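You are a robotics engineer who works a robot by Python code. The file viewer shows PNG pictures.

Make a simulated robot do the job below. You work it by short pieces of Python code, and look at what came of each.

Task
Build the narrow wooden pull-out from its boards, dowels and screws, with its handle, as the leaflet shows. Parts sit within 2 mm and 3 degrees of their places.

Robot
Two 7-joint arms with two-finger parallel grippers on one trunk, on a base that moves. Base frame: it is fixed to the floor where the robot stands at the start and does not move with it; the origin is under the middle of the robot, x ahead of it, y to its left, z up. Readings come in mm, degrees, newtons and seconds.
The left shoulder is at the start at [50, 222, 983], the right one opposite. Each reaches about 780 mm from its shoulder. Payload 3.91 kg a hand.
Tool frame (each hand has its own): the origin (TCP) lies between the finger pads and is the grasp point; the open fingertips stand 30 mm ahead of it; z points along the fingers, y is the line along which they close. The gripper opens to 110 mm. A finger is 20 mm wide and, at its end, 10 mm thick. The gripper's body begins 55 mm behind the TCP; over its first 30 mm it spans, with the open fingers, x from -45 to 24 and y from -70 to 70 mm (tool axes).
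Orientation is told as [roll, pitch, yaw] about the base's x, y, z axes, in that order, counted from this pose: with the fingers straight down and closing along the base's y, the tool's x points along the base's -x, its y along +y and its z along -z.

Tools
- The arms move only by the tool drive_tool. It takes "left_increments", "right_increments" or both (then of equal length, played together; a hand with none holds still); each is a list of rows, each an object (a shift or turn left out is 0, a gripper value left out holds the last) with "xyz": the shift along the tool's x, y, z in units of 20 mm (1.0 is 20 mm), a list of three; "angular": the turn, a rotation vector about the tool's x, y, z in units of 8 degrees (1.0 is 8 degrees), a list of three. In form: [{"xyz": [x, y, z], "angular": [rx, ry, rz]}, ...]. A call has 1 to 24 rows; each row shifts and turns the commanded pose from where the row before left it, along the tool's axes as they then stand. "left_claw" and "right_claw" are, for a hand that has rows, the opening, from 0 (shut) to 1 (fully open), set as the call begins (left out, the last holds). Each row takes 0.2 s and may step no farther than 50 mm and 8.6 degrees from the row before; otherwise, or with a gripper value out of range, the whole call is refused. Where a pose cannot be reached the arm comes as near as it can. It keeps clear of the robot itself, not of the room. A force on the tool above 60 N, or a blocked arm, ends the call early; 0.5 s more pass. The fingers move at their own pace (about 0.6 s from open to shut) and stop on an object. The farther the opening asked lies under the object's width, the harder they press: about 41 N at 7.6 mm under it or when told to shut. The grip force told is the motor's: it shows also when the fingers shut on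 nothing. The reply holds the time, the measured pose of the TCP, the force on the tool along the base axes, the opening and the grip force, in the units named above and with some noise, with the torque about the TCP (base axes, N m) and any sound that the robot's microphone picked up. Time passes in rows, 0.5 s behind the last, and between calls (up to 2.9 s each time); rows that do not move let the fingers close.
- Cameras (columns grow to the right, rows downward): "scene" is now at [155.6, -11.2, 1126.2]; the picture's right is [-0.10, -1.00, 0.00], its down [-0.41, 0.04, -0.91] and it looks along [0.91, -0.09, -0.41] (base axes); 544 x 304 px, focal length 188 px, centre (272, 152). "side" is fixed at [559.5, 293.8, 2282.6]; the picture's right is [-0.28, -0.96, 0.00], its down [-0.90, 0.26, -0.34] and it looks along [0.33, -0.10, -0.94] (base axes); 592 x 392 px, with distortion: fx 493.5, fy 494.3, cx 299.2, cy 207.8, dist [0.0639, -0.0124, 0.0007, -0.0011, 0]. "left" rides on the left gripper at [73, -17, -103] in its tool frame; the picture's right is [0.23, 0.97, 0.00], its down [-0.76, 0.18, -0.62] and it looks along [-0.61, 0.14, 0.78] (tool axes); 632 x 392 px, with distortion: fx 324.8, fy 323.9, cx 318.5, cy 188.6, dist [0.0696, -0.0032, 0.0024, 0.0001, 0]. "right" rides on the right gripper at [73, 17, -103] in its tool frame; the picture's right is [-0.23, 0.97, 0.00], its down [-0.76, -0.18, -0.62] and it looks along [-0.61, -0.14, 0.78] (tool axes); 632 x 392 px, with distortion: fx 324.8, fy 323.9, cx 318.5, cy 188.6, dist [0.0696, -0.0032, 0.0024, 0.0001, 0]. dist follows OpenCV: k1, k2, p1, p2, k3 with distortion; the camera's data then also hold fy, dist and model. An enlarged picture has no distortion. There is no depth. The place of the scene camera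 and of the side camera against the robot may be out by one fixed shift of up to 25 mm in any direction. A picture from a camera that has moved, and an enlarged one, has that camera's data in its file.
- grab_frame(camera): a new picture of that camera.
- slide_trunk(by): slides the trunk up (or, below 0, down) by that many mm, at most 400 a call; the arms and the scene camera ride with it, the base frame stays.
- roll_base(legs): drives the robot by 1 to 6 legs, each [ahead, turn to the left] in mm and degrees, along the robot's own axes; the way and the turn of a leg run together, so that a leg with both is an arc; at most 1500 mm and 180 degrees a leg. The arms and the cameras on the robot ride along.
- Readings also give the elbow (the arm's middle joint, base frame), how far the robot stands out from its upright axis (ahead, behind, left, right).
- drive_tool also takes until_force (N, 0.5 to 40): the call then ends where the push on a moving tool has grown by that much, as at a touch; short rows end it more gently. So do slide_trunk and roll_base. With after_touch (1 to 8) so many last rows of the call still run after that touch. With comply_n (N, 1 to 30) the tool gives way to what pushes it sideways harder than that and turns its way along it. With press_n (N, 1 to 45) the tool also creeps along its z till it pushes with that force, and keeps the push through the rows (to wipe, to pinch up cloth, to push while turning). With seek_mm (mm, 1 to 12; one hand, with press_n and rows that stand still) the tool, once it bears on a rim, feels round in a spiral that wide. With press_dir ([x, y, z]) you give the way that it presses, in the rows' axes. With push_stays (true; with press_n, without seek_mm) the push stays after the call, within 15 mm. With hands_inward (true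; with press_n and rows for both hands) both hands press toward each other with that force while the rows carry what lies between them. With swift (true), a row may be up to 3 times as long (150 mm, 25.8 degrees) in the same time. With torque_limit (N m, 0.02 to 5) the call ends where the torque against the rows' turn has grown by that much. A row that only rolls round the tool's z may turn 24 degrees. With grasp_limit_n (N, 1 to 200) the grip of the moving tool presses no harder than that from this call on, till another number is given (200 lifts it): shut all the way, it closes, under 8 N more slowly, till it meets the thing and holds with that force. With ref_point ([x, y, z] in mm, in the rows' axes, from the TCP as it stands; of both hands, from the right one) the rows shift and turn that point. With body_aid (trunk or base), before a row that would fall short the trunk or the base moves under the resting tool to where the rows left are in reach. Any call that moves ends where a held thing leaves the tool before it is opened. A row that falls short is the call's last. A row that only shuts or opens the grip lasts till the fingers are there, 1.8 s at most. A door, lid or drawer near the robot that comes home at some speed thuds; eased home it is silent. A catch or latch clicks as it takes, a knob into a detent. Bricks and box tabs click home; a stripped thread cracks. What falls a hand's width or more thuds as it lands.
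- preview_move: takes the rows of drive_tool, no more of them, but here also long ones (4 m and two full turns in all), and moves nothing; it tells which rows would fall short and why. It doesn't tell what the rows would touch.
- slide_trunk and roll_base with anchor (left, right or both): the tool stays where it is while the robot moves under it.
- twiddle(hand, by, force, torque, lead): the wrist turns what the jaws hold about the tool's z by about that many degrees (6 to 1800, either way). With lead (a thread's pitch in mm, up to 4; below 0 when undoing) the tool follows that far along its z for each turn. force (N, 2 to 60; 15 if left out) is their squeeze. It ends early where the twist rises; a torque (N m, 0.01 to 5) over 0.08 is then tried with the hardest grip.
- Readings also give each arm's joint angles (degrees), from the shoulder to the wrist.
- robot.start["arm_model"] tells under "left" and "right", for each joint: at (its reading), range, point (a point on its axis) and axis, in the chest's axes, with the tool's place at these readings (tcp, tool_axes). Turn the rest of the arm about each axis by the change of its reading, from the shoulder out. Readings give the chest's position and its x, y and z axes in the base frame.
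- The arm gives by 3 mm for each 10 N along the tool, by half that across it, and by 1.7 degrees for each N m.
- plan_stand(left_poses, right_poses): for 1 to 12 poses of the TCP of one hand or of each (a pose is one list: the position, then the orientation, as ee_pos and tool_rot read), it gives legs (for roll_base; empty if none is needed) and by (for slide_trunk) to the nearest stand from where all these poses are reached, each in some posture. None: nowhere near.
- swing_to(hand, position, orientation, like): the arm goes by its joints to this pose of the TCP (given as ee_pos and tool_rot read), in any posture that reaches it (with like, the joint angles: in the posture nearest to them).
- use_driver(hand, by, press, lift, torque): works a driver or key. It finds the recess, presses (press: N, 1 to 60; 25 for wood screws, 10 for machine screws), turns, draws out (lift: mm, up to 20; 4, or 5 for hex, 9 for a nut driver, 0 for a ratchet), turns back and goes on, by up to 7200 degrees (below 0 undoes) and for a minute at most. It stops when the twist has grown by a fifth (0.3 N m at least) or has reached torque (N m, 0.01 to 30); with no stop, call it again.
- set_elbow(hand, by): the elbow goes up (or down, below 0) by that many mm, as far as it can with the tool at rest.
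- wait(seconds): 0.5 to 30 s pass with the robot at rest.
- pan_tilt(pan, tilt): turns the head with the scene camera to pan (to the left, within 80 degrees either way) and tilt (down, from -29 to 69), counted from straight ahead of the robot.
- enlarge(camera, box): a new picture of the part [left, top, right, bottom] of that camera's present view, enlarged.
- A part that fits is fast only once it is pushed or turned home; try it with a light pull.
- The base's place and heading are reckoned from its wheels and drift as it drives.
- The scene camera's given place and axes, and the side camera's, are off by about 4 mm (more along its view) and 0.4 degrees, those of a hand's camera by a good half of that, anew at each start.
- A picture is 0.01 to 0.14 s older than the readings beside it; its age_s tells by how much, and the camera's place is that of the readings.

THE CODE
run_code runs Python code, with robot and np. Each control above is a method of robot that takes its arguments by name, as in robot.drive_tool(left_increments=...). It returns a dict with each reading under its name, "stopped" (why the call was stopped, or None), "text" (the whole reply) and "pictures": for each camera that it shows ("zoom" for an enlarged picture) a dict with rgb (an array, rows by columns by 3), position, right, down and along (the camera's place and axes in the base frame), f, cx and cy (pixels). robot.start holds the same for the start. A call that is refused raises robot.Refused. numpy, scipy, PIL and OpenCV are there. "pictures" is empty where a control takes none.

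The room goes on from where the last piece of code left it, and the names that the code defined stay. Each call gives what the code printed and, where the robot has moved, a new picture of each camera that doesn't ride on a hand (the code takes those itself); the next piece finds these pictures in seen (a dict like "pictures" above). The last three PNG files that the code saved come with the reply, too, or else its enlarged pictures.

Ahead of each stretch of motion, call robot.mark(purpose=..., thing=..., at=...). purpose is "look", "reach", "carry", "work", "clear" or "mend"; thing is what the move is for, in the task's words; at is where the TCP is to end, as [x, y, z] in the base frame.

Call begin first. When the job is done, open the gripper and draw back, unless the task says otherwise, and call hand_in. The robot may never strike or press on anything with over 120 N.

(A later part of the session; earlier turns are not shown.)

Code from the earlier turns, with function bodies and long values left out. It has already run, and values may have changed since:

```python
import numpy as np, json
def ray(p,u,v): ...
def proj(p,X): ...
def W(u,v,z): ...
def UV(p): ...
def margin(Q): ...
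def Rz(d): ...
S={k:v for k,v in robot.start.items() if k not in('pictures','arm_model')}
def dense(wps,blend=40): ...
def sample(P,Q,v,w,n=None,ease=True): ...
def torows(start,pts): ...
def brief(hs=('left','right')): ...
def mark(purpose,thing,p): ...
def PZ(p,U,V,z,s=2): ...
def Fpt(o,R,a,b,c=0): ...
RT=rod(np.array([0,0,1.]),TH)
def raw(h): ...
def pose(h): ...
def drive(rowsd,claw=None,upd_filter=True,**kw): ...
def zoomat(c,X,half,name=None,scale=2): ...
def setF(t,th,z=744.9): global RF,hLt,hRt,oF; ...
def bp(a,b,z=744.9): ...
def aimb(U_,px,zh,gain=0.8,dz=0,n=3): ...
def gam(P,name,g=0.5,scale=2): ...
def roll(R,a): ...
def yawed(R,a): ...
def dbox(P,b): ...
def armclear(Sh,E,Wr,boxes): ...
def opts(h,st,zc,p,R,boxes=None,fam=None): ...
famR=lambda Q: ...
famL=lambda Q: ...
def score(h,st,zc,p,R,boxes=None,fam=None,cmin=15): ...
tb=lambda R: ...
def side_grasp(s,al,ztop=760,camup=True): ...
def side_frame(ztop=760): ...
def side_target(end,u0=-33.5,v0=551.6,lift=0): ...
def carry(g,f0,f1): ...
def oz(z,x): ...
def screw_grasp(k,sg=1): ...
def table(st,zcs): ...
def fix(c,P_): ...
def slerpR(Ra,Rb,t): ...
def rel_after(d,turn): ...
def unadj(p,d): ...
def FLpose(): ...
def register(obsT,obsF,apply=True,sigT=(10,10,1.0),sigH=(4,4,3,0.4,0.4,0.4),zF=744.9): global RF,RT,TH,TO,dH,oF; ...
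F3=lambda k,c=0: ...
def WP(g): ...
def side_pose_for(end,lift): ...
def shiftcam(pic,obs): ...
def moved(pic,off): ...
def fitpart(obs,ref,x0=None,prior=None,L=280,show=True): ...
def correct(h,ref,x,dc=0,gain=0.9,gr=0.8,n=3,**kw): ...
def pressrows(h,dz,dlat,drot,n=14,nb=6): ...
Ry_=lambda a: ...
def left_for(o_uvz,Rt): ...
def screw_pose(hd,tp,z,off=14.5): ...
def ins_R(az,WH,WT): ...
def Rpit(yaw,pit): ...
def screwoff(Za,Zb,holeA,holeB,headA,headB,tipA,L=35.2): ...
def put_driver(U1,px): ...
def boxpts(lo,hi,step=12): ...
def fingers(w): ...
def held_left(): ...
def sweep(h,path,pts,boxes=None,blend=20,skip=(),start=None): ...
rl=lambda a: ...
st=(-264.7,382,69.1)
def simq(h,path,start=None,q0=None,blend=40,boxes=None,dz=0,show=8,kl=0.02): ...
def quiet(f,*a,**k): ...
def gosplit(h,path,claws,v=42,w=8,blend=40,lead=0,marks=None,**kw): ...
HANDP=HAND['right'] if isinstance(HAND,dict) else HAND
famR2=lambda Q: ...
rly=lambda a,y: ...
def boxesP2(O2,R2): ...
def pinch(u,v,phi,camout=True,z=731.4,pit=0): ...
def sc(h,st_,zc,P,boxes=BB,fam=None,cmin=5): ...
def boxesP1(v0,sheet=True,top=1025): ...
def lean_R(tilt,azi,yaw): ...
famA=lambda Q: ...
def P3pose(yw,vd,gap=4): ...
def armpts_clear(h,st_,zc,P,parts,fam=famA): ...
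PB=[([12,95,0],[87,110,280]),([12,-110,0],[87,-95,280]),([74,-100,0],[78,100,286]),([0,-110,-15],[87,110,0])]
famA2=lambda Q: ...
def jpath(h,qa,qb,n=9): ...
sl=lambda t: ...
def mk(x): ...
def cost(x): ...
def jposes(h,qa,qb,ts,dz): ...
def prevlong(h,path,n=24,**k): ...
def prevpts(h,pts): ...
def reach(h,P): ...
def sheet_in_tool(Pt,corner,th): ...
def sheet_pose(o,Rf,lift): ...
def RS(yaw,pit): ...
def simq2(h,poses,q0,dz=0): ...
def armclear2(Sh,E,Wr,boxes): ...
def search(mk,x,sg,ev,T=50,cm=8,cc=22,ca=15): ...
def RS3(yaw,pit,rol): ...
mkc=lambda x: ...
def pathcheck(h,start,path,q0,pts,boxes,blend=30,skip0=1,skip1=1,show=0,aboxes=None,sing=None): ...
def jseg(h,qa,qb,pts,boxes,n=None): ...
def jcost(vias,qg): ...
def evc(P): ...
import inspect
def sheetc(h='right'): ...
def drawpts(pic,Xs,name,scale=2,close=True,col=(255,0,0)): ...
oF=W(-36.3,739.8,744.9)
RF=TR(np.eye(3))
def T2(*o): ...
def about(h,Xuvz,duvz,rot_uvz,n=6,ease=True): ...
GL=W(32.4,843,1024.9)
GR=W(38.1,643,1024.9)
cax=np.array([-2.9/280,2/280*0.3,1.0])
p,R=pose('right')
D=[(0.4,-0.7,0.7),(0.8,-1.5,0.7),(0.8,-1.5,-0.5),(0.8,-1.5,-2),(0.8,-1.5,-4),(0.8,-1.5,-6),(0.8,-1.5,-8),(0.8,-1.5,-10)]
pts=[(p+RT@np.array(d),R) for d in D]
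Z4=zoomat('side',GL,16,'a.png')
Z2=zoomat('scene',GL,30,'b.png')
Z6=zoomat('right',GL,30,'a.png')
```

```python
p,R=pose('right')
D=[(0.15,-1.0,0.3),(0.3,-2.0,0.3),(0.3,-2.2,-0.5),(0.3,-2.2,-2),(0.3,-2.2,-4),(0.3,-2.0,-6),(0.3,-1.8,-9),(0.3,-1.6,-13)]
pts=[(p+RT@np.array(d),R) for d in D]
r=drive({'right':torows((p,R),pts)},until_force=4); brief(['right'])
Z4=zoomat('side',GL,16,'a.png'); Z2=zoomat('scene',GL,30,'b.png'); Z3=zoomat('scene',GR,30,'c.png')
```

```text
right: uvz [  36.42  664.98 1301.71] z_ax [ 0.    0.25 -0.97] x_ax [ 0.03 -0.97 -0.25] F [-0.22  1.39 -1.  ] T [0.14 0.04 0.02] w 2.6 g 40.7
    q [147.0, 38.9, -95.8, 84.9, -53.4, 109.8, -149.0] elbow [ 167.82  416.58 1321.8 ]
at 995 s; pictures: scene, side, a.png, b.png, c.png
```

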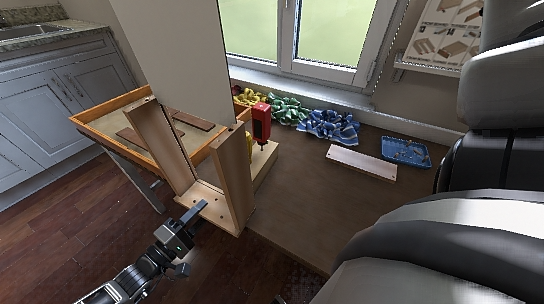

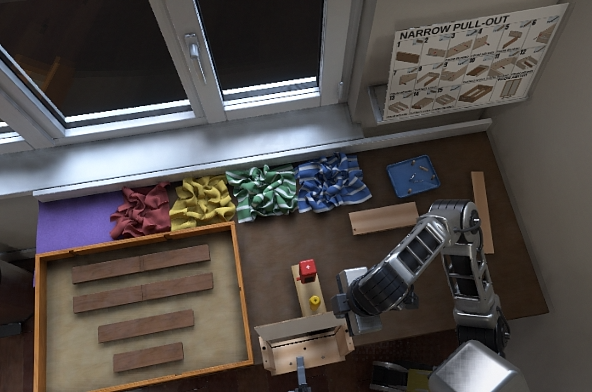

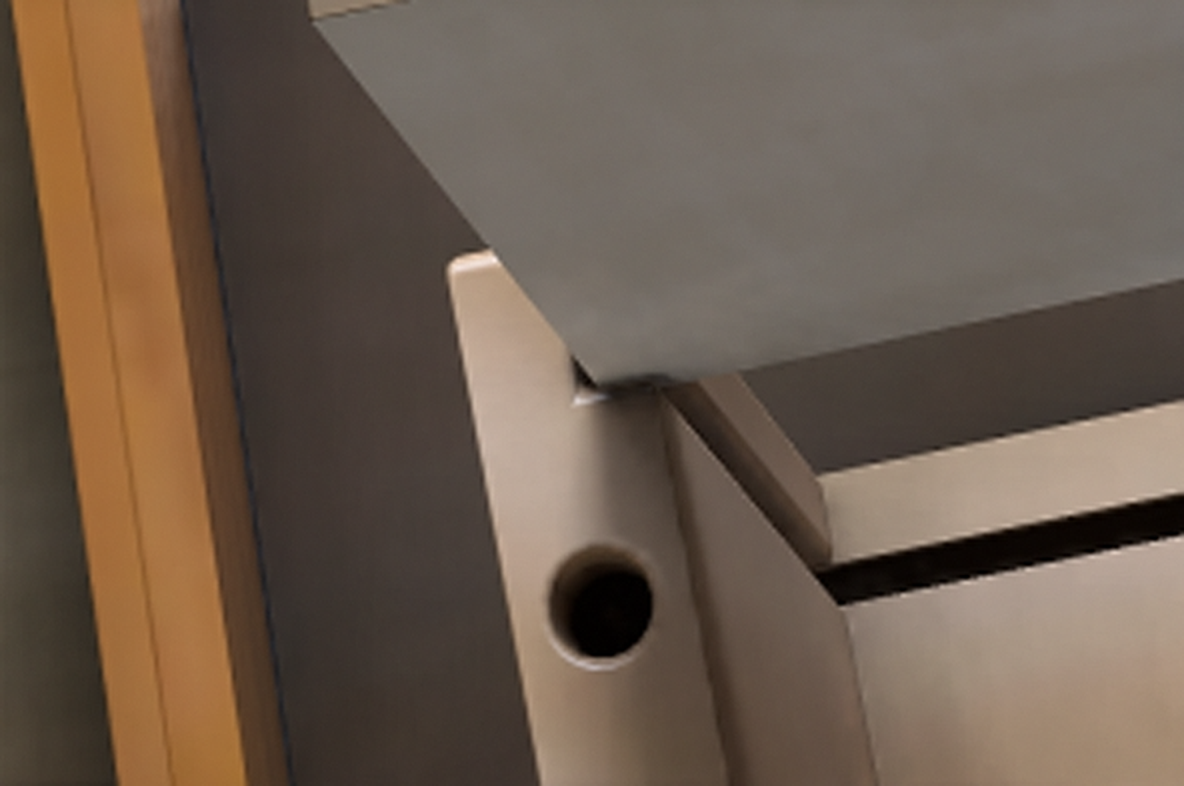

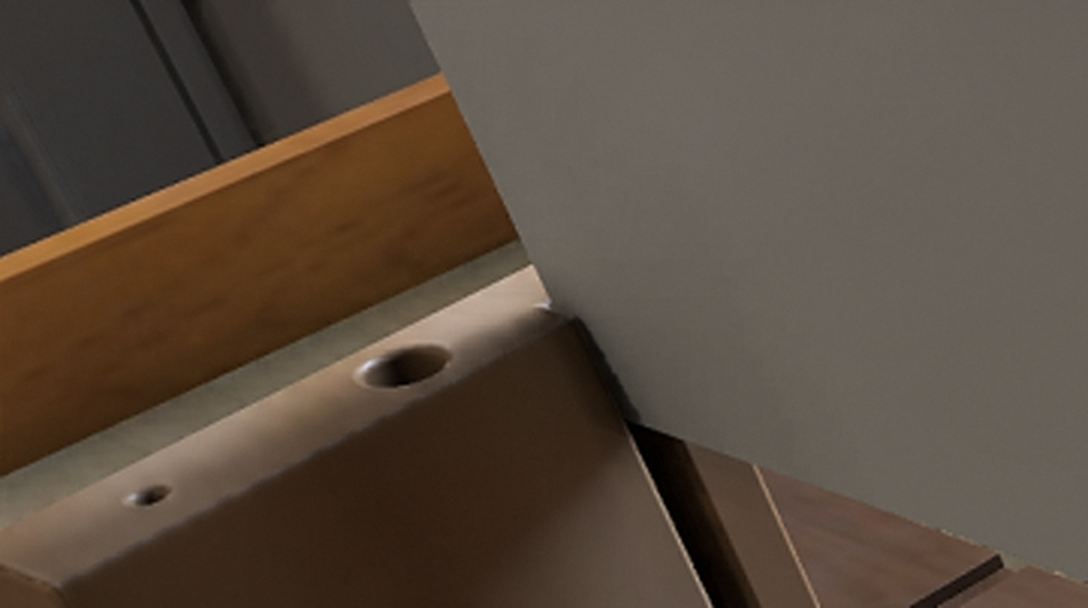

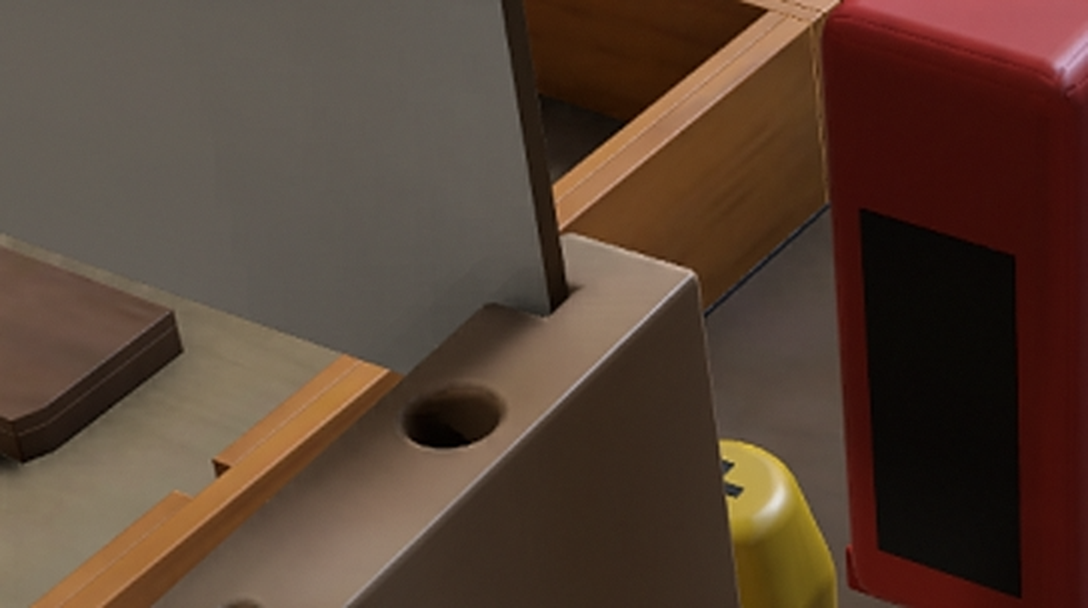

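```python
mark('work','bottom sheet',pose('right')[0]+[0,0,-271])
p,R=pose('right'); n=14
pts=[(p+RT@np.array([0.8*k/n,1.3*min(1,k/3),-252*k/n]),R) for k in range(1,n+1)]
print(prevpts('right',pts))
r=drive({'right':torows((p,R),pts)},until_force=12); brief()
Z1=zoomat('scene',Fpt(oF,RF,20,76,5),40,'a.png'); Z2=zoomat('side',W(15,740,900),58,'b.png')
```

```text
every row is in reach
left: uvz [-32.95 762.95 714.83] z_ax [ 1.   -0.07 -0.01] x_ax [-0.07 -1.   -0.01] F [ 0.39 -2.07  2.4 ] T [ 0.13  0.03 -0.08] w 50.4 g 41.0
    q [46.0, 13.7, -103.3, 56.9, -140.8, -42.3, -74.8] elbow [-432.08  722.48  909.4 ]
right: uvz [  37.22  666.28 1049.71] z_ax [ 0.    0.25 -0.97] x_ax [ 0.03 -0.97 -0.25] F [0.2  5.54 0.3 ] T [ 0.14 -0.05 -0.01] w 2.6 g 41.2
    q [129.8, 56.0, -108.5, 126.2, -74.2, 80.2, -134.6] elbow [ 232.39  406.42 1231.7 ]
at 1006 s; pictures: scene, side, a.png, b.png
```

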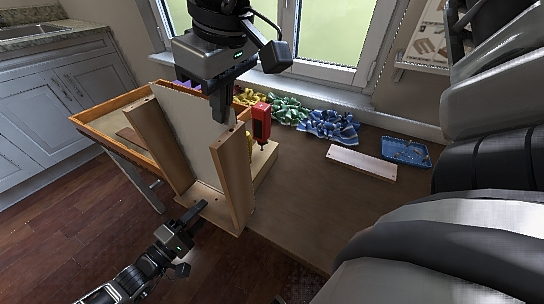

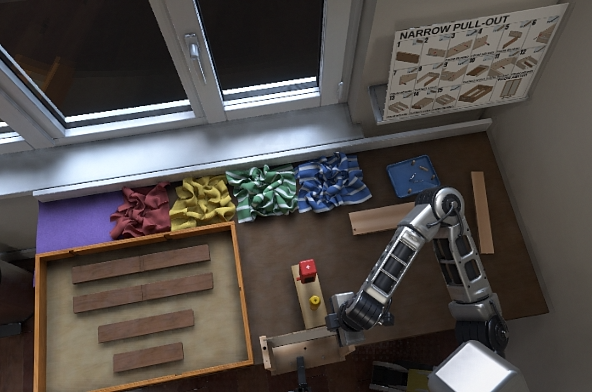

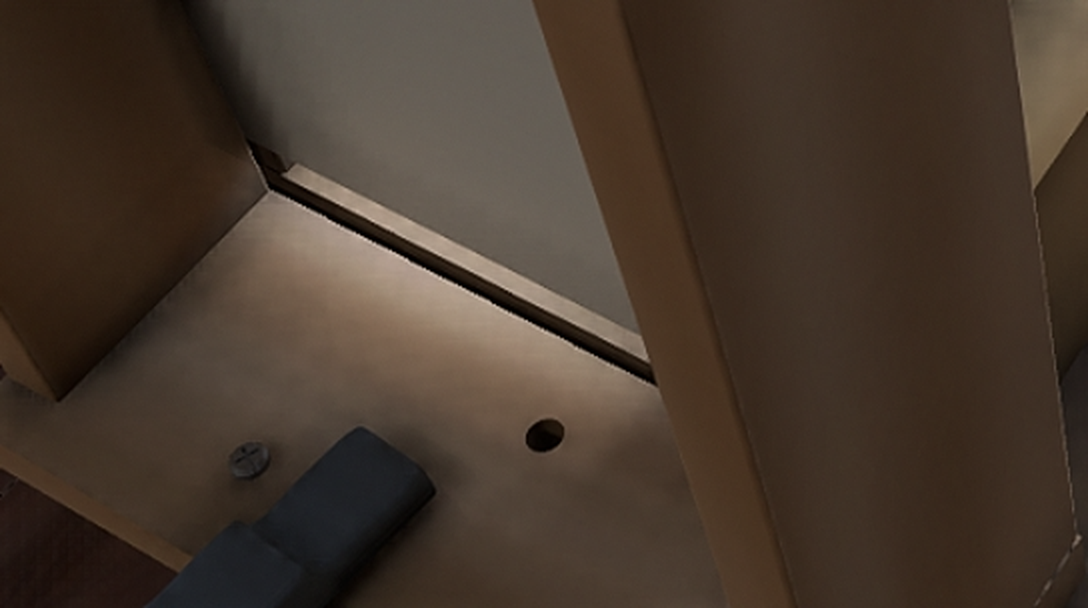

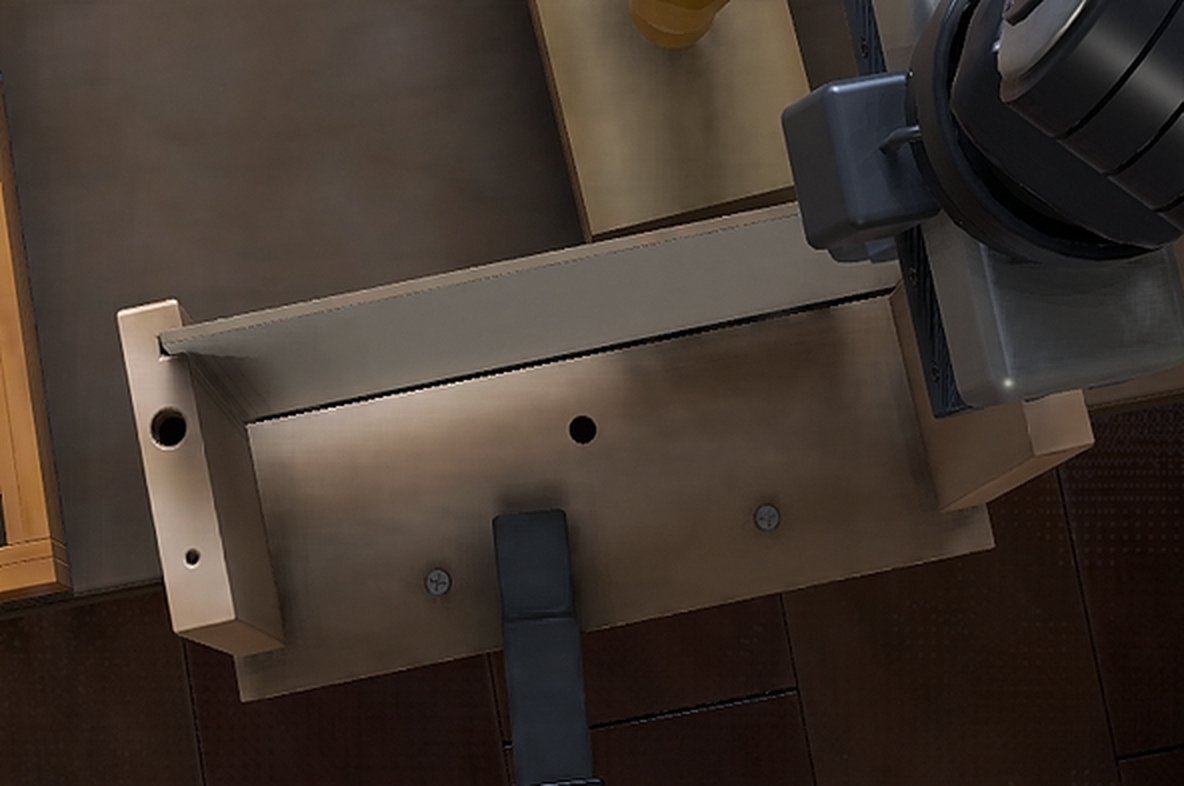

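```python
p,R=pose('right'); z0=raw('right')[0][2]
D=[(0,0.8,-4),(0,1.4,-8),(0,1.4,-12),(0,1.4,-14.5),(0,1.4,-17),(0,1.4,-19),(0,1.4,-21),(0,1.4,-23),(0,1.4,-25)]
pts=[(p+RT@np.array(d),R) for d in D]
r=drive({'right':torows((p,R),pts)},until_force=10); brief(); print(z0-raw('right')[0][2])
Z1=zoomat('scene',Fpt(oF,RF,20,76,5),40,'a.png'); Z2=zoomat('scene',GL,30,'b.png'); Z3=zoomat('scene',GR,30,'c.png')
```

```text
STOPPED stopped in row 9 (right hand): the force on the tool changed by as much as was asked; the 
left: uvz [-32.95 762.95 714.83] z_ax [ 1.   -0.07 -0.01] x_ax [-0.07 -1.   -0.01] F [ 0.01 -2.31 -0.1 ] T [-0.03  0.03  0.01] w 50.4 g 41.2
    q [46.0, 13.8, -103.3, 57.2, -140.7, -42.0, -74.8] elbow [-432.08  722.48  909.4 ]
right: uvz [  38.31  665.78 1030.14] z_ax [ 0.    0.24 -0.97] x_ax [ 0.02 -0.97 -0.24] F [0.35 0.53 0.5 ] T [ 0.03  0.02 -0.09] w 2.6 g 40.7
    q [126.7, 56.3, -109.8, 127.6, -78.0, 77.9, -133.4] elbow [ 233.32  408.41 1221.6 ]
24.0
at 1012 s; pictures: scene, side, a.png, b.png, c.png
```

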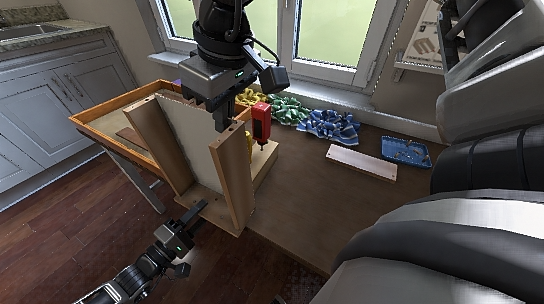

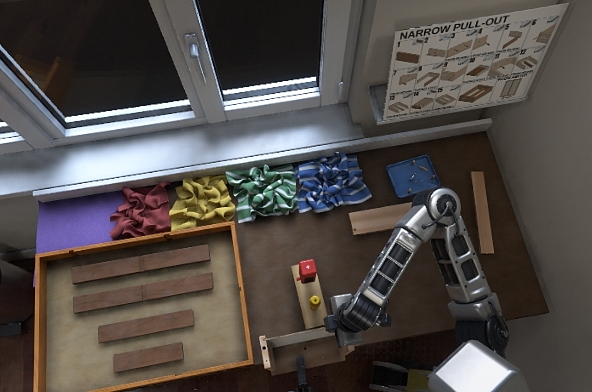

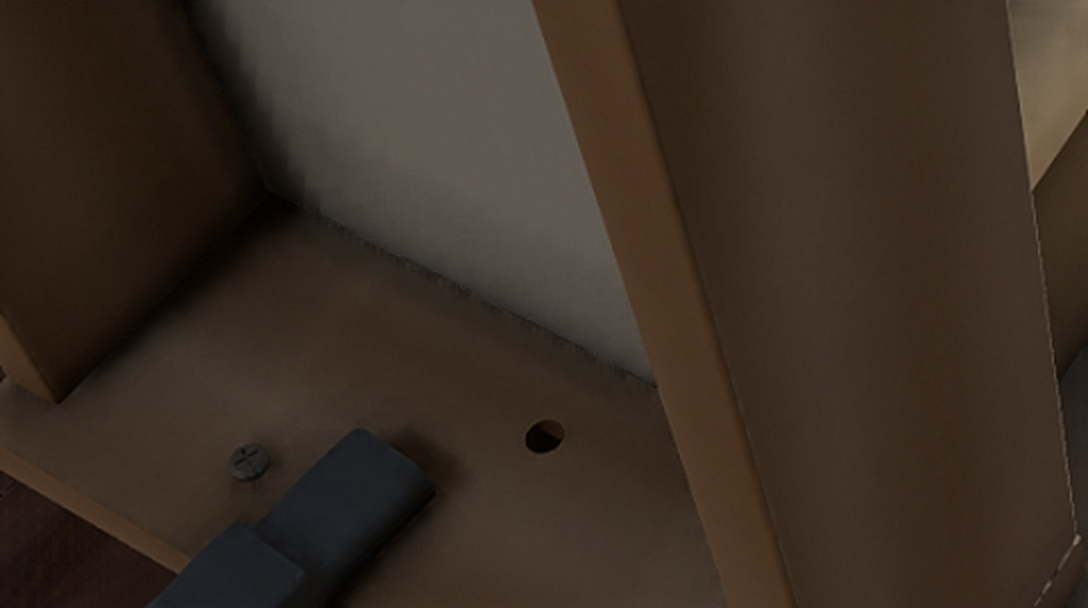

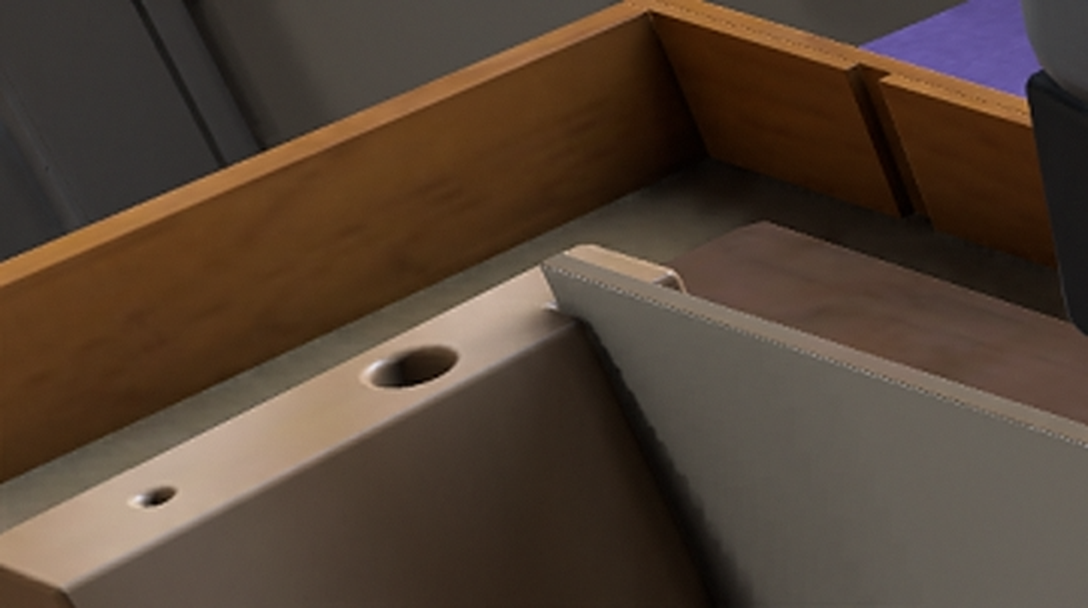

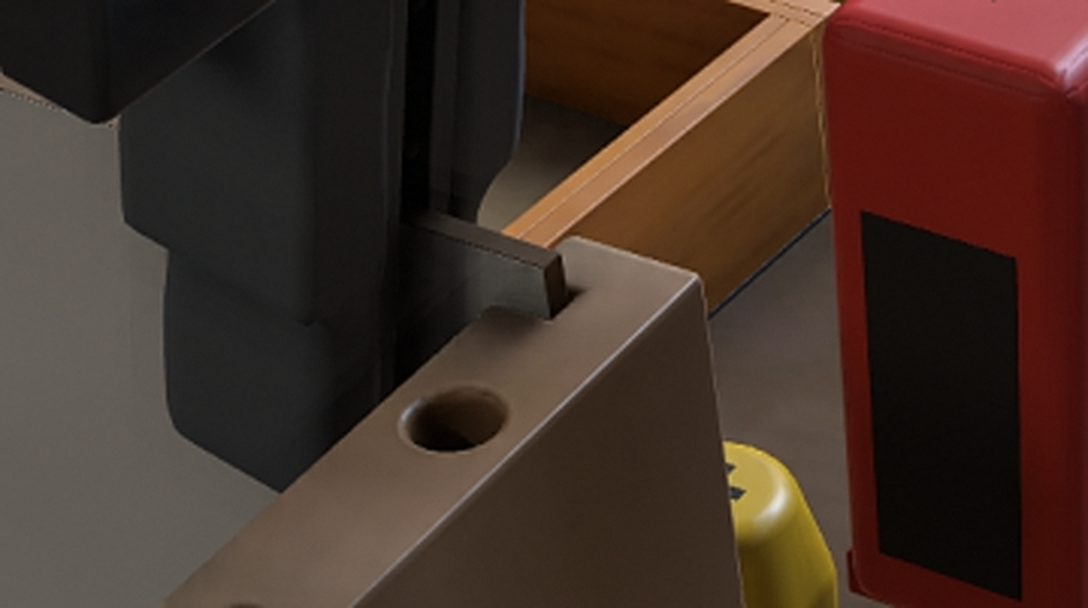

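```python
def height_above(pic,U,V,base):
    "height of the point seen at U,V above base (uvz), assuming it is straight above it"
    o,d=ray(pic,U/2,V/2); B=W(*base); A=np.c_[d,-np.array([0,0,1.])]; t=np.linalg.lstsq(A,B-o,rcond=None)[0]; return t[1],np.linalg.norm(A@t-(B-o))
bL=PZ(Z2,563,314,1024.7); print(bL,height_above(Z2,541,266,bL))
bR=PZ(Z3,552,317,1024.7); print(bR,height_above(Z3,542,267,bR))
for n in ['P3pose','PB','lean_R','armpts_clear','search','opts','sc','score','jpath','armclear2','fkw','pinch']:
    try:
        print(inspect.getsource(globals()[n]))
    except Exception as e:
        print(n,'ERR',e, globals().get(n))
print(famR,famA,famA2)
```

```text
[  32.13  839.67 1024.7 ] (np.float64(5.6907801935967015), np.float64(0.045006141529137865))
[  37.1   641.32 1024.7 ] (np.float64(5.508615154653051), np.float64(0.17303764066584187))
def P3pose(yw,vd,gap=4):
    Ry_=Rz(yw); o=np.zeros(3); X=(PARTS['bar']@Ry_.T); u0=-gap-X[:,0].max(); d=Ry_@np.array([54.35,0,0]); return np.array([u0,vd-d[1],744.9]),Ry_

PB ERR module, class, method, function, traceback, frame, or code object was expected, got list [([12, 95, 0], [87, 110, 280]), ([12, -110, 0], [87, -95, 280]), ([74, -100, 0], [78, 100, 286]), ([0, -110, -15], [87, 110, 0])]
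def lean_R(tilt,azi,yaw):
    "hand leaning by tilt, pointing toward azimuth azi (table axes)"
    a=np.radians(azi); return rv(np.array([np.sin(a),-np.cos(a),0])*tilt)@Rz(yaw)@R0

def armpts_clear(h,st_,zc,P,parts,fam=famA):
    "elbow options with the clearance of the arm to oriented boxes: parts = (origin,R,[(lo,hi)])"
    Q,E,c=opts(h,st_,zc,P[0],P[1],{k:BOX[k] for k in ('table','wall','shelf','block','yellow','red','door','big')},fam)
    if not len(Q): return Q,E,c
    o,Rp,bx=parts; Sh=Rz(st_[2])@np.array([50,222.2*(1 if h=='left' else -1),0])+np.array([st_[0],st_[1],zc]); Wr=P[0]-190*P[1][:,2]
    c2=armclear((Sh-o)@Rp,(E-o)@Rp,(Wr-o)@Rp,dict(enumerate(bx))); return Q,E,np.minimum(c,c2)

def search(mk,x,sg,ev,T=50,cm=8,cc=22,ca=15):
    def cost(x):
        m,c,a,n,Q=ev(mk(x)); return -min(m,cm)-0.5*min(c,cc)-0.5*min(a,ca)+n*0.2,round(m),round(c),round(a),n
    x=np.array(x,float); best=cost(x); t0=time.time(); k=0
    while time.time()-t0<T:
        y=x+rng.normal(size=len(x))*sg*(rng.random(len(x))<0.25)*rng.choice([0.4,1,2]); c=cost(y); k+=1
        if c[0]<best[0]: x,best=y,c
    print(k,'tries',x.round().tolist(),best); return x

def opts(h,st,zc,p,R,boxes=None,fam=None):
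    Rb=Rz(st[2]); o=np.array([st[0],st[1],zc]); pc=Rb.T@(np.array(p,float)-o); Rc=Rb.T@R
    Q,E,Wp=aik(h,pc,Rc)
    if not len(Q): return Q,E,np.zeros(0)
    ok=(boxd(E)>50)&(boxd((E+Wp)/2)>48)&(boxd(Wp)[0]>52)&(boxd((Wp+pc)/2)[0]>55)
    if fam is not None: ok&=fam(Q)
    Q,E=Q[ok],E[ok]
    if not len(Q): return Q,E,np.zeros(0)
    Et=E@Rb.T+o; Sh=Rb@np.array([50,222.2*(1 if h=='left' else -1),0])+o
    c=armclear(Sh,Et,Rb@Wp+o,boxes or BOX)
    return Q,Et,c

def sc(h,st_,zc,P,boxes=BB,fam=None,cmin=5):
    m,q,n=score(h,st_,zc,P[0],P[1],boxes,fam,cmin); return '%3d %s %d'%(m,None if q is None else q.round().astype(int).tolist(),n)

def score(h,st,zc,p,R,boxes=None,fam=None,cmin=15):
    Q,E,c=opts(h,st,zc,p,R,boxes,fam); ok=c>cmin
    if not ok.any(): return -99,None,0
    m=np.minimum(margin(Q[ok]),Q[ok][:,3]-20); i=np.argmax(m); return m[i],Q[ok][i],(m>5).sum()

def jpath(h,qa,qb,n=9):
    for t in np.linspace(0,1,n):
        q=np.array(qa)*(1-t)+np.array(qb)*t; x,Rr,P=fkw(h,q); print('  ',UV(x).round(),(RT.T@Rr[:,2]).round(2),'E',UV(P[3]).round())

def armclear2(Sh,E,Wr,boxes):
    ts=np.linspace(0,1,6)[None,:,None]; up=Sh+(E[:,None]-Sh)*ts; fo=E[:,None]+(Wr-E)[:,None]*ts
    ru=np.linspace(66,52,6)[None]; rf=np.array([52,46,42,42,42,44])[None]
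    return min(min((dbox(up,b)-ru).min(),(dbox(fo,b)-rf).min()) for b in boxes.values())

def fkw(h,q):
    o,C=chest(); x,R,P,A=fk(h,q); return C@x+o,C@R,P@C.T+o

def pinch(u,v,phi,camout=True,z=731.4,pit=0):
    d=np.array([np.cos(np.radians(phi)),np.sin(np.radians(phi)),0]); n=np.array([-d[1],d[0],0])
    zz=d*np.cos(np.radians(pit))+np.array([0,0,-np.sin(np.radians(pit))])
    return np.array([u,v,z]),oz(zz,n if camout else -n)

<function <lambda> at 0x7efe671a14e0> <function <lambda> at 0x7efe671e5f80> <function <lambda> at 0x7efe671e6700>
at 1012 s; pictures: none, as the robot has not moved
```

```python
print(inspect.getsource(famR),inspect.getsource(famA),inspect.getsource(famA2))
zc=S['chest position'][2]; print(zc, st, S['trunk travel left (down, up)'])
def showopts(P,parts,zc=zc,st_=st,h='right',cmin=0):
    Q,E,c=armpts_clear(h,st_,zc,P,parts,fam=None)
    if not len(Q): print('   none'); return
    m=margin(Q); 
    for nm,ok in (('q6<0',Q[:,5]<0),('q6>0',Q[:,5]>0)):
        for nm2,ok2 in (('q3<0',Q[:,2]<0),('q3>0',Q[:,2]>0)):
            k=ok&ok2
            if k.any():
                s=np.minimum(m,c*0.5)-1e3*(~k); i=np.argmax(s); print('  ',nm,nm2,k.sum(),'best',Q[i].round(),'E',E[i].round(),'clear',round(c[i]),'margin',round(m[i]))
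for v0 in (740,800):
  for tilt in (28,38):
    o=np.array([-38,v0,744.9]); R=lean_R(tilt,0,0); tip=o+[54.35,0,10]; P=(tip-22*R[:,2],R)
    print('P1',v0,tilt); showopts(P,(o,np.eye(3),PB))
for yw,vd in ((45,800),(55,800),(65,830),(70,830),(65,780)):
    o,R3=P3pose(yw,vd); R=R3@lean_R(28,0,0); tip=o+R3@np.array([54.35,0,10]); P=(tip-22*R[:,2],R)
    print('P3',yw,vd,o.round(),tip.round()); showopts(P,(o,R3,PB))
```

```text
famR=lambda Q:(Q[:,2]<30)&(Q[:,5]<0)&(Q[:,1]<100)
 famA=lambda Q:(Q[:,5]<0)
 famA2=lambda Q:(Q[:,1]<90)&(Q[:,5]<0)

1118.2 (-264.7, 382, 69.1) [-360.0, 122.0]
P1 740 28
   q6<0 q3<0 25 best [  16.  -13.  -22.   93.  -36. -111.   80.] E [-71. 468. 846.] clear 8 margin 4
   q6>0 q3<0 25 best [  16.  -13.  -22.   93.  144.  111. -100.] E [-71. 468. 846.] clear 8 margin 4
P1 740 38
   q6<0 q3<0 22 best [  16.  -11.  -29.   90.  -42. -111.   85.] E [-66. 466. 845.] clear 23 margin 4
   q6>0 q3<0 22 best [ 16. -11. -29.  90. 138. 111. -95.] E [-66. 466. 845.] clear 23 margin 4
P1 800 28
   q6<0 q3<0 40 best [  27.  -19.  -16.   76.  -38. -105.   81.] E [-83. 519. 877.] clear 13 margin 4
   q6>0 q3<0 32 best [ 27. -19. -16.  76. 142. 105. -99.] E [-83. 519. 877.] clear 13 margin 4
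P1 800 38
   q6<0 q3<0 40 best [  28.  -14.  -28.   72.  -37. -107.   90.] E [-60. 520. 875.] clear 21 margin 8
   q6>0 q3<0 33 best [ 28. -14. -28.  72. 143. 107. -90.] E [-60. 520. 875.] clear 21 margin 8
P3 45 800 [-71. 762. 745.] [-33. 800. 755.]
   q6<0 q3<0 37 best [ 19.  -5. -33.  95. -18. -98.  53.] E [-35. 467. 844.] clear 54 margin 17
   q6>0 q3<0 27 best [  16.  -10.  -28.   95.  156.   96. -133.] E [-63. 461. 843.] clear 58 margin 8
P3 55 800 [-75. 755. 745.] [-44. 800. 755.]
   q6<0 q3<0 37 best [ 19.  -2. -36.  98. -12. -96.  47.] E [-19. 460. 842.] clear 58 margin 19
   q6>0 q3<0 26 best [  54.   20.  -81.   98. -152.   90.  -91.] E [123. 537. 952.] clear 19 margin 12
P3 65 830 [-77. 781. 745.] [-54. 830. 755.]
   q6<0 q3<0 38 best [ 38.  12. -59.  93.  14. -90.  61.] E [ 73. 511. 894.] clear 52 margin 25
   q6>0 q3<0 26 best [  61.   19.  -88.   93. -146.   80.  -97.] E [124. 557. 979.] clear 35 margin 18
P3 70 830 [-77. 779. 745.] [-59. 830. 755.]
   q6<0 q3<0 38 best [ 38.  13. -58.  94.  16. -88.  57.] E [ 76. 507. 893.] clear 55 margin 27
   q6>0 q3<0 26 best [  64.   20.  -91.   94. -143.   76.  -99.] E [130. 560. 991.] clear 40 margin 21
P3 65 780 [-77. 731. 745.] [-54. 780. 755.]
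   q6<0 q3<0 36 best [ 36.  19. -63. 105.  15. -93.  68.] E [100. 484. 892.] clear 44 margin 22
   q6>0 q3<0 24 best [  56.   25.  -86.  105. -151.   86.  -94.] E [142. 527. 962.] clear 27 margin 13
at 1012 s; pictures: none, as the robot has not moved
```

```python
Zt=zoomat('side',W(495,275,740),40,'a.png'); Zs=zoomat('scene',W(495,275,740),36,'b.png')
print('side cam',UV(Zt['position']),'scene',UV(Zs['position']))
for nm,(u,v) in dict(d2=(546,281),d3=(547,252)).items():
  for azi in (-30,-15,0,15,30,45):
    R=Rz(azi)@lean_R(28,0,0); tip=np.array([u,v,755.]); P=(tip-22*R[:,2],R)
    print(nm,azi); showopts(P,(np.array([-38,740,744.9]),np.eye(3),PB))
```

```text
side cam [ -81.24  779.99 2259.96] scene [-157.48  465.02 1207.19]
d2 -30
   q6<0 q3<0 21 best [ 21.  92. -70.  59.  86. -40.  80.] E [ 242.  251. 1115.] clear 77 margin 55
   q6<0 q3>0 71 best [ 62.  37. 108.  59. -70. -50.  -3.] E [ 212.  465. 1007.] clear 77 margin 39
   q6>0 q3<0 21 best [  21.   92.  -70.   59.  -94.   40. -100.] E [ 242.  251. 1115.] clear 77 margin 55
   q6>0 q3>0 37 best [ -32.   69.   26.   59. -129.   62. -110.] E [ 209.  214. 1025.] clear 77 margin 34
d2 -15
   q6<0 q3<0 37 best [ 35.  96. -88.  62.  91. -30.  65.] E [ 238.  239. 1126.] clear 86 margin 51
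   q6<0 q3>0 79 best [ 52.  35. 102.  62. -48. -60. -21.] E [201. 450. 972.] clear 86 margin 45
   q6>0 q3<0 38 best [  35.   96.  -88.   62.  -89.   30. -115.] E [ 238.  239. 1126.] clear 86 margin 51
   q6>0 q3>0 64 best [ -33.   61.   38.   62. -133.   60. -131.] E [188. 198. 998.] clear 86 margin 31
d2 0
   q6<0 q3<0 39 best [ 38.  97. -95.  63. 108. -21.  37.] E [ 234.  231. 1132.] clear 90 margin 50
   q6<0 q3>0 76 best [ 45.  37. 101.  63. -34. -67. -37.] E [199. 428. 957.] clear 90 margin 46
   q6>0 q3<0 39 best [  67.   99. -117.   63.  -81.   25. -141.] E [ 228.  218. 1120.] clear 90 margin 30
   q6>0 q3>0 61 best [ 60.  40. 112.  63. 130.  58. 132.] E [ 219.  447. 1006.] clear 90 margin 34
d2 15
   q6<0 q3<0 39 best [  54.   98. -111.   59.  135.  -20.   -5.] E [ 230.  222. 1126.] clear 86 margin 29
   q6<0 q3>0 75 best [ 44.  41. 103.  59. -29. -72. -54.] E [207. 410. 960.] clear 86 margin 43
   q6>0 q3<0 23 best [-25. 100. -54.  59.  13.  16. 136.] E [ 246.  268. 1147.] clear 86 margin 36
   q6>0 q3>0 53 best [ 61.  45. 116.  59. 132.  63. 114.] E [ 230.  427. 1015.] clear 86 margin 31
d2 30
   q6<0 q3<0 36 best [ -41.   99.  -46.   53. -144.  -28.  -74.] E [ 249.  274. 1135.] clear 77 margin 20
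   q6<0 q3>0 77 best [ 44.  46. 108.  53. -28. -75. -71.] E [219. 388. 975.] clear 77 margin 39
   q6>0 q3<0 41 best [  44.   96. -108.   53.   -7.   26.  129.] E [ 235.  231. 1123.] clear 77 margin 39
   q6>0 q3>0 67 best [ 58.  50. 119.  53. 133.  69. 100.] E [ 237.  399. 1017.] clear 77 margin 28
d2 45
   q6<0 q3<0 21 best [ 152.  120. -131.   42.   80.  -61.  -48.] E [192. 207. 994.] clear 61 margin 16
   q6<0 q3>0 68 best [ 44.  54. 115.  42. -34. -77. -85.] E [233. 358. 998.] clear 61 margin 32
   q6>0 q3<0 23 best [  39.   91. -111.   42.   12.   39.  103.] E [ 240.  245. 1105.] clear 61 margin 36
   q6>0 q3>0 59 best [  -8.   54.   66.   42. -131.   73.  127.] E [189. 246. 957.] clear 61 margin 33
d3 -30
   q6<0 q3<0 28 best [ 36.  94. -89.  58.  91. -36.  76.] E [ 240.  243. 1118.] clear 76 margin 53
   q6<0 q3>0 72 best [ 58.  40. 108.  58. -66. -52.  -5.] E [ 217.  445. 1000.] clear 76 margin 39
   q6>0 q3<0 28 best [  36.   94.  -89.   58.  -89.   36. -104.] E [ 240.  243. 1118.] clear 76 margin 53
   q6>0 q3>0 44 best [ -33.   64.   35.   58. -133.   63. -117.] E [ 197.  204. 1009.] clear 76 margin 31
d3 -15
   q6<0 q3<0 38 best [ 40.  97. -97.  61.  99. -26.  58.] E [ 235.  232. 1128.] clear 85 margin 50
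   q6<0 q3>0 75 best [ 48.  39. 103.  61. -44. -61. -22.] E [205. 428. 966.] clear 85 margin 44
   q6>0 q3<0 40 best [  40.   97.  -97.   61.  -81.   26. -122.] E [ 235.  232. 1128.] clear 85 margin 50
   q6>0 q3>0 63 best [ -34.   58.   44.   61. -134.   60. -137.] E [180. 192. 991.] clear 85 margin 30
d3 0
   q6<0 q3<0 39 best [  42.   98. -103.   60.  121.  -19.   24.] E [ 232.  226. 1132.] clear 89 margin 43
   q6<0 q3>0 74 best [ 41.  40. 102.  60. -31. -68. -38.] E [203. 405. 953.] clear 89 margin 45
   q6>0 q3<0 38 best [-44. 104. -46.  60.  25.  13. 146.] E [ 252.  292. 1150.] clear 89 margin 22
   q6>0 q3>0 58 best [ 58.  44. 114.  60. 130.  59. 130.] E [ 226.  426. 1006.] clear 89 margin 33
d3 15
   q6<0 q3<0 39 best [ -39.  101.  -51.   56. -141.  -22.  -63.] E [ 249.  278. 1142.] clear 85 margin 23
   q6<0 q3>0 75 best [ -4.  44.  73.  56.  26. -72. -22.] E [165. 263. 919.] clear 85 margin 43
   q6>0 q3<0 22 best [-21.  99. -61.  56.  24.  20. 126.] E [ 245.  262. 1141.] clear 85 margin 45
   q6>0 q3>0 50 best [ 56.  48. 117.  56. 134.  65. 114.] E [ 233.  403. 1008.] clear 85 margin 30
d3 30
   q6<0 q3<0 37 best [ -42.   97.  -48.   49. -140.  -33.  -77.] E [ 247.  266. 1125.] clear 76 margin 24
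   q6<0 q3>0 76 best [ 35.  49. 108.  49. -22. -77. -69.] E [218. 357. 968.] clear 76 margin 38
   q6>0 q3<0 42 best [ 21.  95. -97.  49.  15.  30. 114.] E [ 238.  239. 1122.] clear 76 margin 47
   q6>0 q3>0 66 best [ -14.   51.   68.   49. -133.   69.  144.] E [173. 230. 947.] clear 76 margin 28
d3 45
   q6<0 q3<0 21 best [ 152.  118. -129.   35.   83.  -62.  -54.] E [ 195.  207. 1000.] clear 60 margin 18
   q6<0 q3>0 65 best [ 32.  57. 115.  35. -24. -78. -83.] E [229. 322. 991.] clear 60 margin 32
   q6>0 q3<0 24 best [-26.  89. -53.  35.  21.  45.  98.] E [ 239.  244. 1093.] clear 60 margin 33
   q6>0 q3>0 59 best [  -8.   56.   72.   35. -133.   73.  120.] E [196. 243. 969.] clear 60 margin 31
at 1014 s; pictures: a.png, b.png
```

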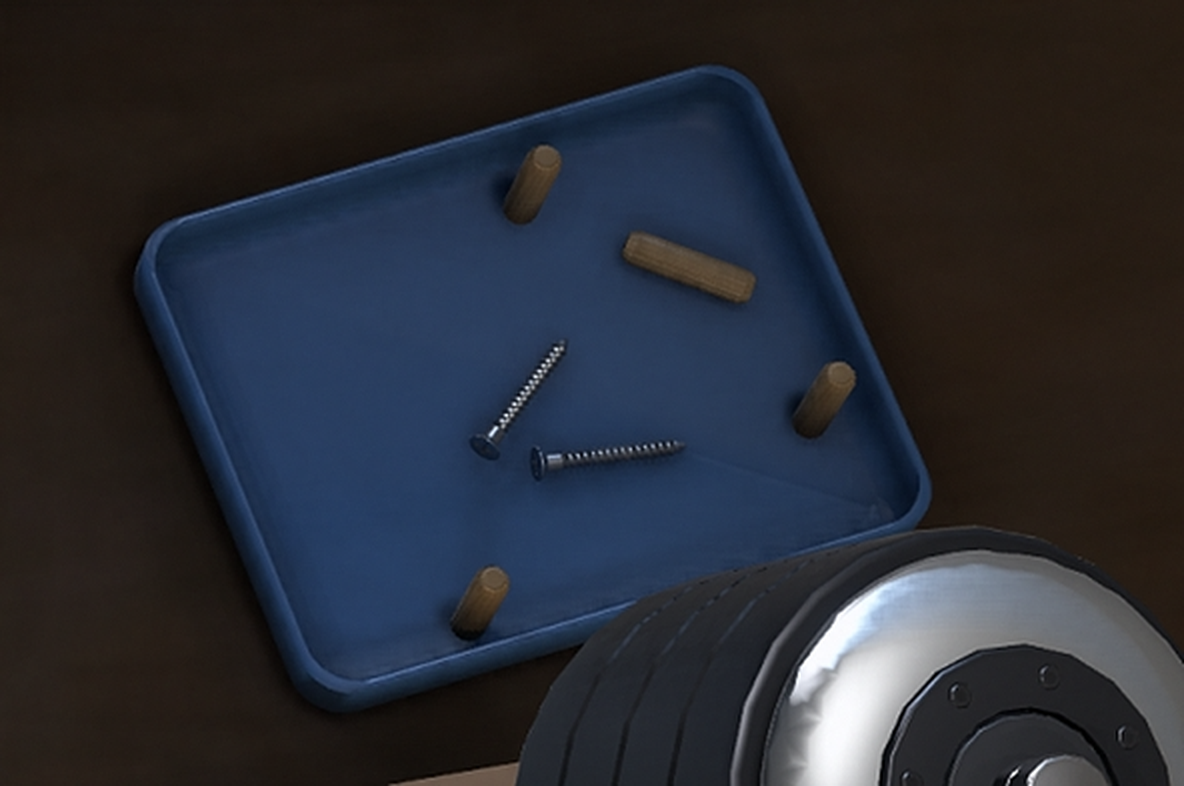

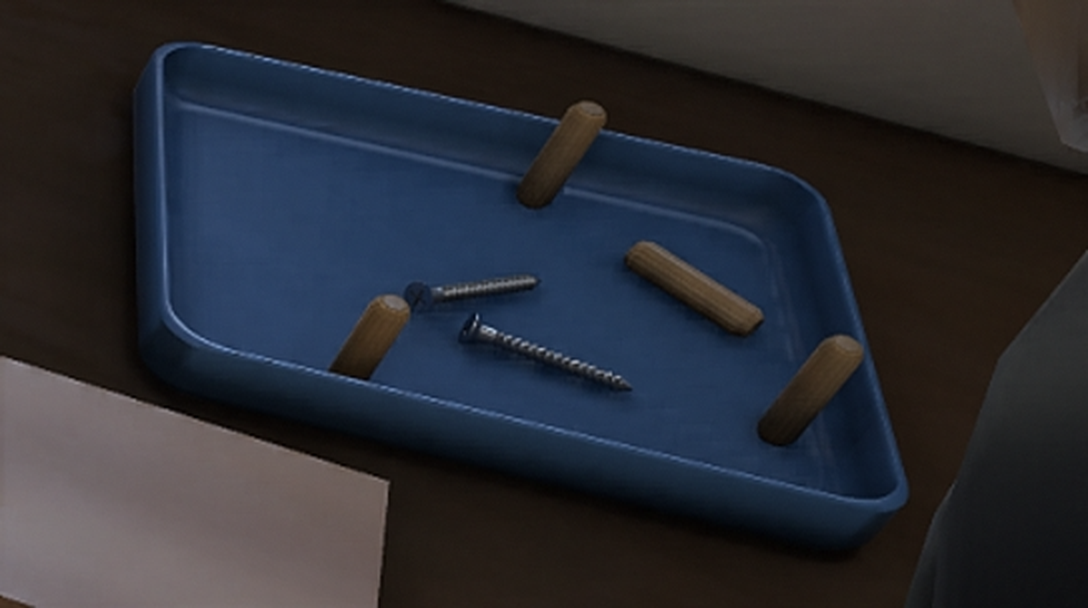

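```python
for k,o in dict(d2top=((Zt,545,159),(Zs,588,110)),d4top=((Zt,840,376),(Zs,843,345)),d6top=((Zt,494,580),(Zs,390,304)),d3a=((Zt,628,246),(Zs,634,252)),d3b=((Zt,752,289),(Zs,753,324))).items():
    X,e=T2(*o); print(k,X.round(1),e,'side only',PZ(*o[0],763.3 if 'top' in k else 737.3).round(1))
from PIL import Image,ImageDraw
tiles=[]
for n,vv in list(globals().items()):
    if isinstance(vv,dict) and 'rgb' in vv and 'position' in vv:
        try:
            X=W(535,255,745)
            if (X-vv['position'])@vv['along']<50: continue
            u,v=proj(vv,X); H,Wd=vv['rgb'].shape[:2]; s=vv['f']/((X-vv['position'])@vv['along'])*60
            if 10<u<Wd-10 and 10<v<H-10:
                im=Image.fromarray(vv['rgb']).crop((u-s,v-s,u+s,v+s)).resize((180,180)); ImageDraw.Draw(im).text((2,2),n,fill=(255,255,0)); tiles.append(im)
        except Exception as e: pass
print(len(tiles))
M=Image.new('RGB',(180*7,180*((len(tiles)+6)//7)))
for i,t in enumerate(tiles): M.paste(t,(180*(i%7),180*(i//7)))
M.save('a.png')
print(HANDP.shape, HANDP.min(0),HANDP.max(0))
```

```text
d2top [543.7 278.  762.6] [0.97, 0.97] side only [543.3 279.2 763.3]
d4top [481.1 226.6 762.4] [0.76, 0.76] side only [480.8 227.8 763.3]
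d6top [446.8 314.6 762.3] [0.45, 0.45] side only [446.5 315.4 763.3]
d3a [530.1 256.1 736.7] [0.95, 0.95] side only [529.9 257.3 737.3]
d3b [514.7 231.5 737.5] [0.78, 0.78] side only [514.8 232.3 737.3]
24
(414, 3) [ -45.  -60. -200.] [ 98.  60. -55.]
at 1014 s; pictures: a.png
```

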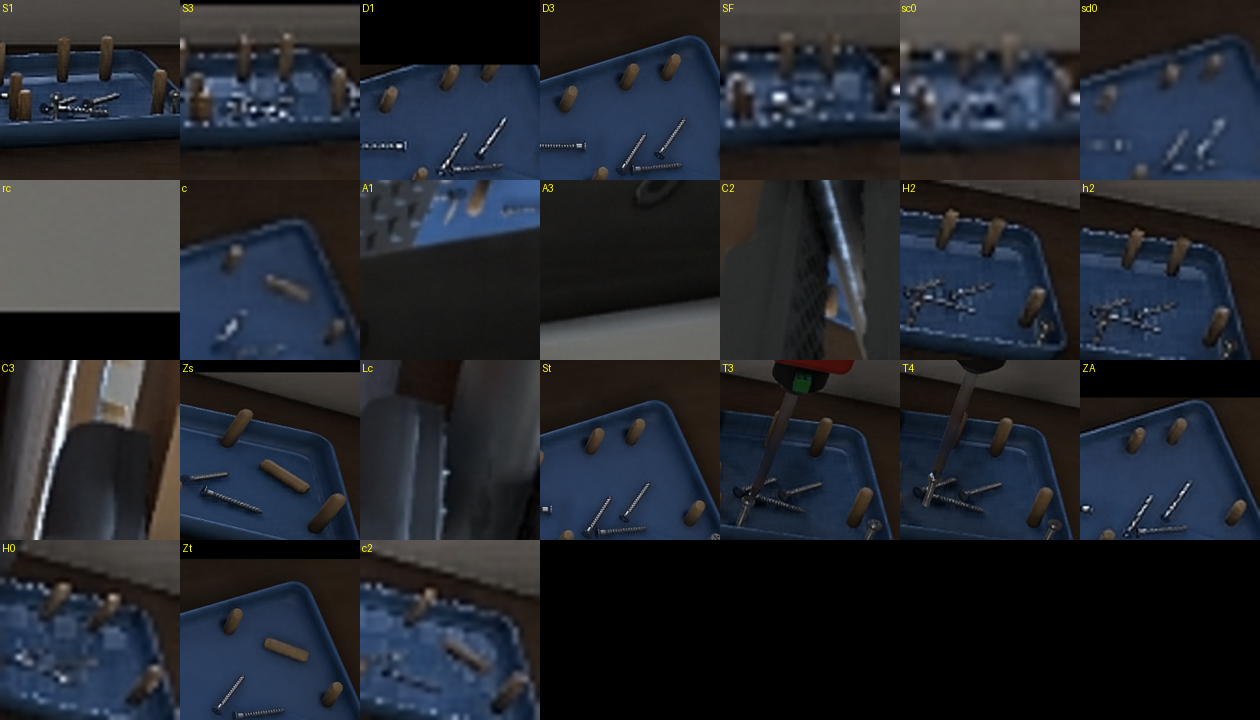

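```python
d2=np.array([543.5,279.0])
Rg=Rz(3)@lean_R(28,0,0); Gd=np.r_[d2,756.5]-24*Rg[:,2]; Pre=Gd-Rg[:,2]*35+[0,0,25]
print(Gd,Pre,Rg.round(2))
Q,E,c=opts('right',st,zc,Pre,Rg,None,famA)
for i in np.argsort(Q[:,2])[::5]: print(Q[i].round(),E[i].round(),round(c[i]),round(margin(Q[i])))
q_now=np.array(S['right_joint angles'])
p,R=pose('right'); up=(p+RT@np.array([0,-14,62]),R)
Qs,Es,Ws=simq2('right',sample(*dense([(p,R),up],20),10,3,ease=False)[0],q_now); q_up=Qs[-1]; print(q_up.round())
```

```text
[532.25 278.41 777.69] [515.84 277.55 833.59] [[-0.88 -0.05  0.47]
 [-0.05  1.    0.02]
 [-0.47  0.   -0.88]]
[ 128.  123. -121.   76.   58.  -62.   29.] [ 164.  154. 1021.] 105 24
[ 139.  126. -120.   76.   50.  -68.   24.] [158. 167. 989.] 105 21
[ 149.  130. -119.   76.   43.  -74.   18.] [154. 186. 961.] 105 17
[ 159.  133. -116.   76.   35.  -79.   12.] [152. 210. 937.] 105 11
[ 168.  136. -113.   76.   27.  -82.    6.] [152. 239. 918.] 105 2
[  59.  110. -100.   76.   91.  -32.   40.] [ 203.  179. 1157.] 105 37
[ 23. 110. -82.  76. 113. -19.  34.] [ 218.  220. 1194.] 105 37
[ -9. 113. -68.  76. 163. -11.  -2.] [ 232.  271. 1214.] 105 1
[-65. 128. -60.  76. -88. -34. -72.] [ 246.  410. 1180.] 105 1
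[-55. 124. -59.  76. -99. -27. -71.] [ 246.  382. 1199.] 105 11
[-56.  59.  59.  76.  60. -60.  30.] [ 167.  152. 1032.] 105 10
[-65.  61.  60.  76.  65. -56.  33.] [ 172.  149. 1054.] 105 1
[-21.  47.  64.  76.  35. -79.  12.] [152. 210. 937.] 105 36
[ -6.  42.  69.  76.  21. -84.   1.] [154. 260. 909.] 105 31
[  9.  38.  75.  76.   6. -87. -11.] [160. 316. 899.] 105 28
[ 24.  36.  82.  76.  -9. -87. -23.] [172. 371. 908.] 105 28
[ 38.  35.  90.  76. -24. -83. -35.] [186. 419. 936.] 105 32
[ 53.  35.  97.  76. -38. -77. -46.] [203. 453. 978.] 105 38
[ 68.  38. 104.  76. -50. -68. -56.] [ 218.  471. 1030.] 105 43
[ 83.  41. 111.  76. -63. -58. -63.] [ 232.  469. 1085.] 105 36
[ 98.  46. 116.  76. -75. -46. -69.] [ 242.  448. 1137.] 105 31
[108.  50. 118.  76. -83. -39. -71.] [ 245.  427. 1164.] 105 29
[ 141.   60.  120.   76. -119.  -17.  -62.] [ 243.  339. 1214.] 105 27
[ 133.   58.  121.   76. -107.  -22.  -68.] [ 245.  361. 1208.] 105 26
[ 134.   57. -105.  124.  -68.   86. -136.]
at 1014 s; pictures: none, as the robot has not moved
```

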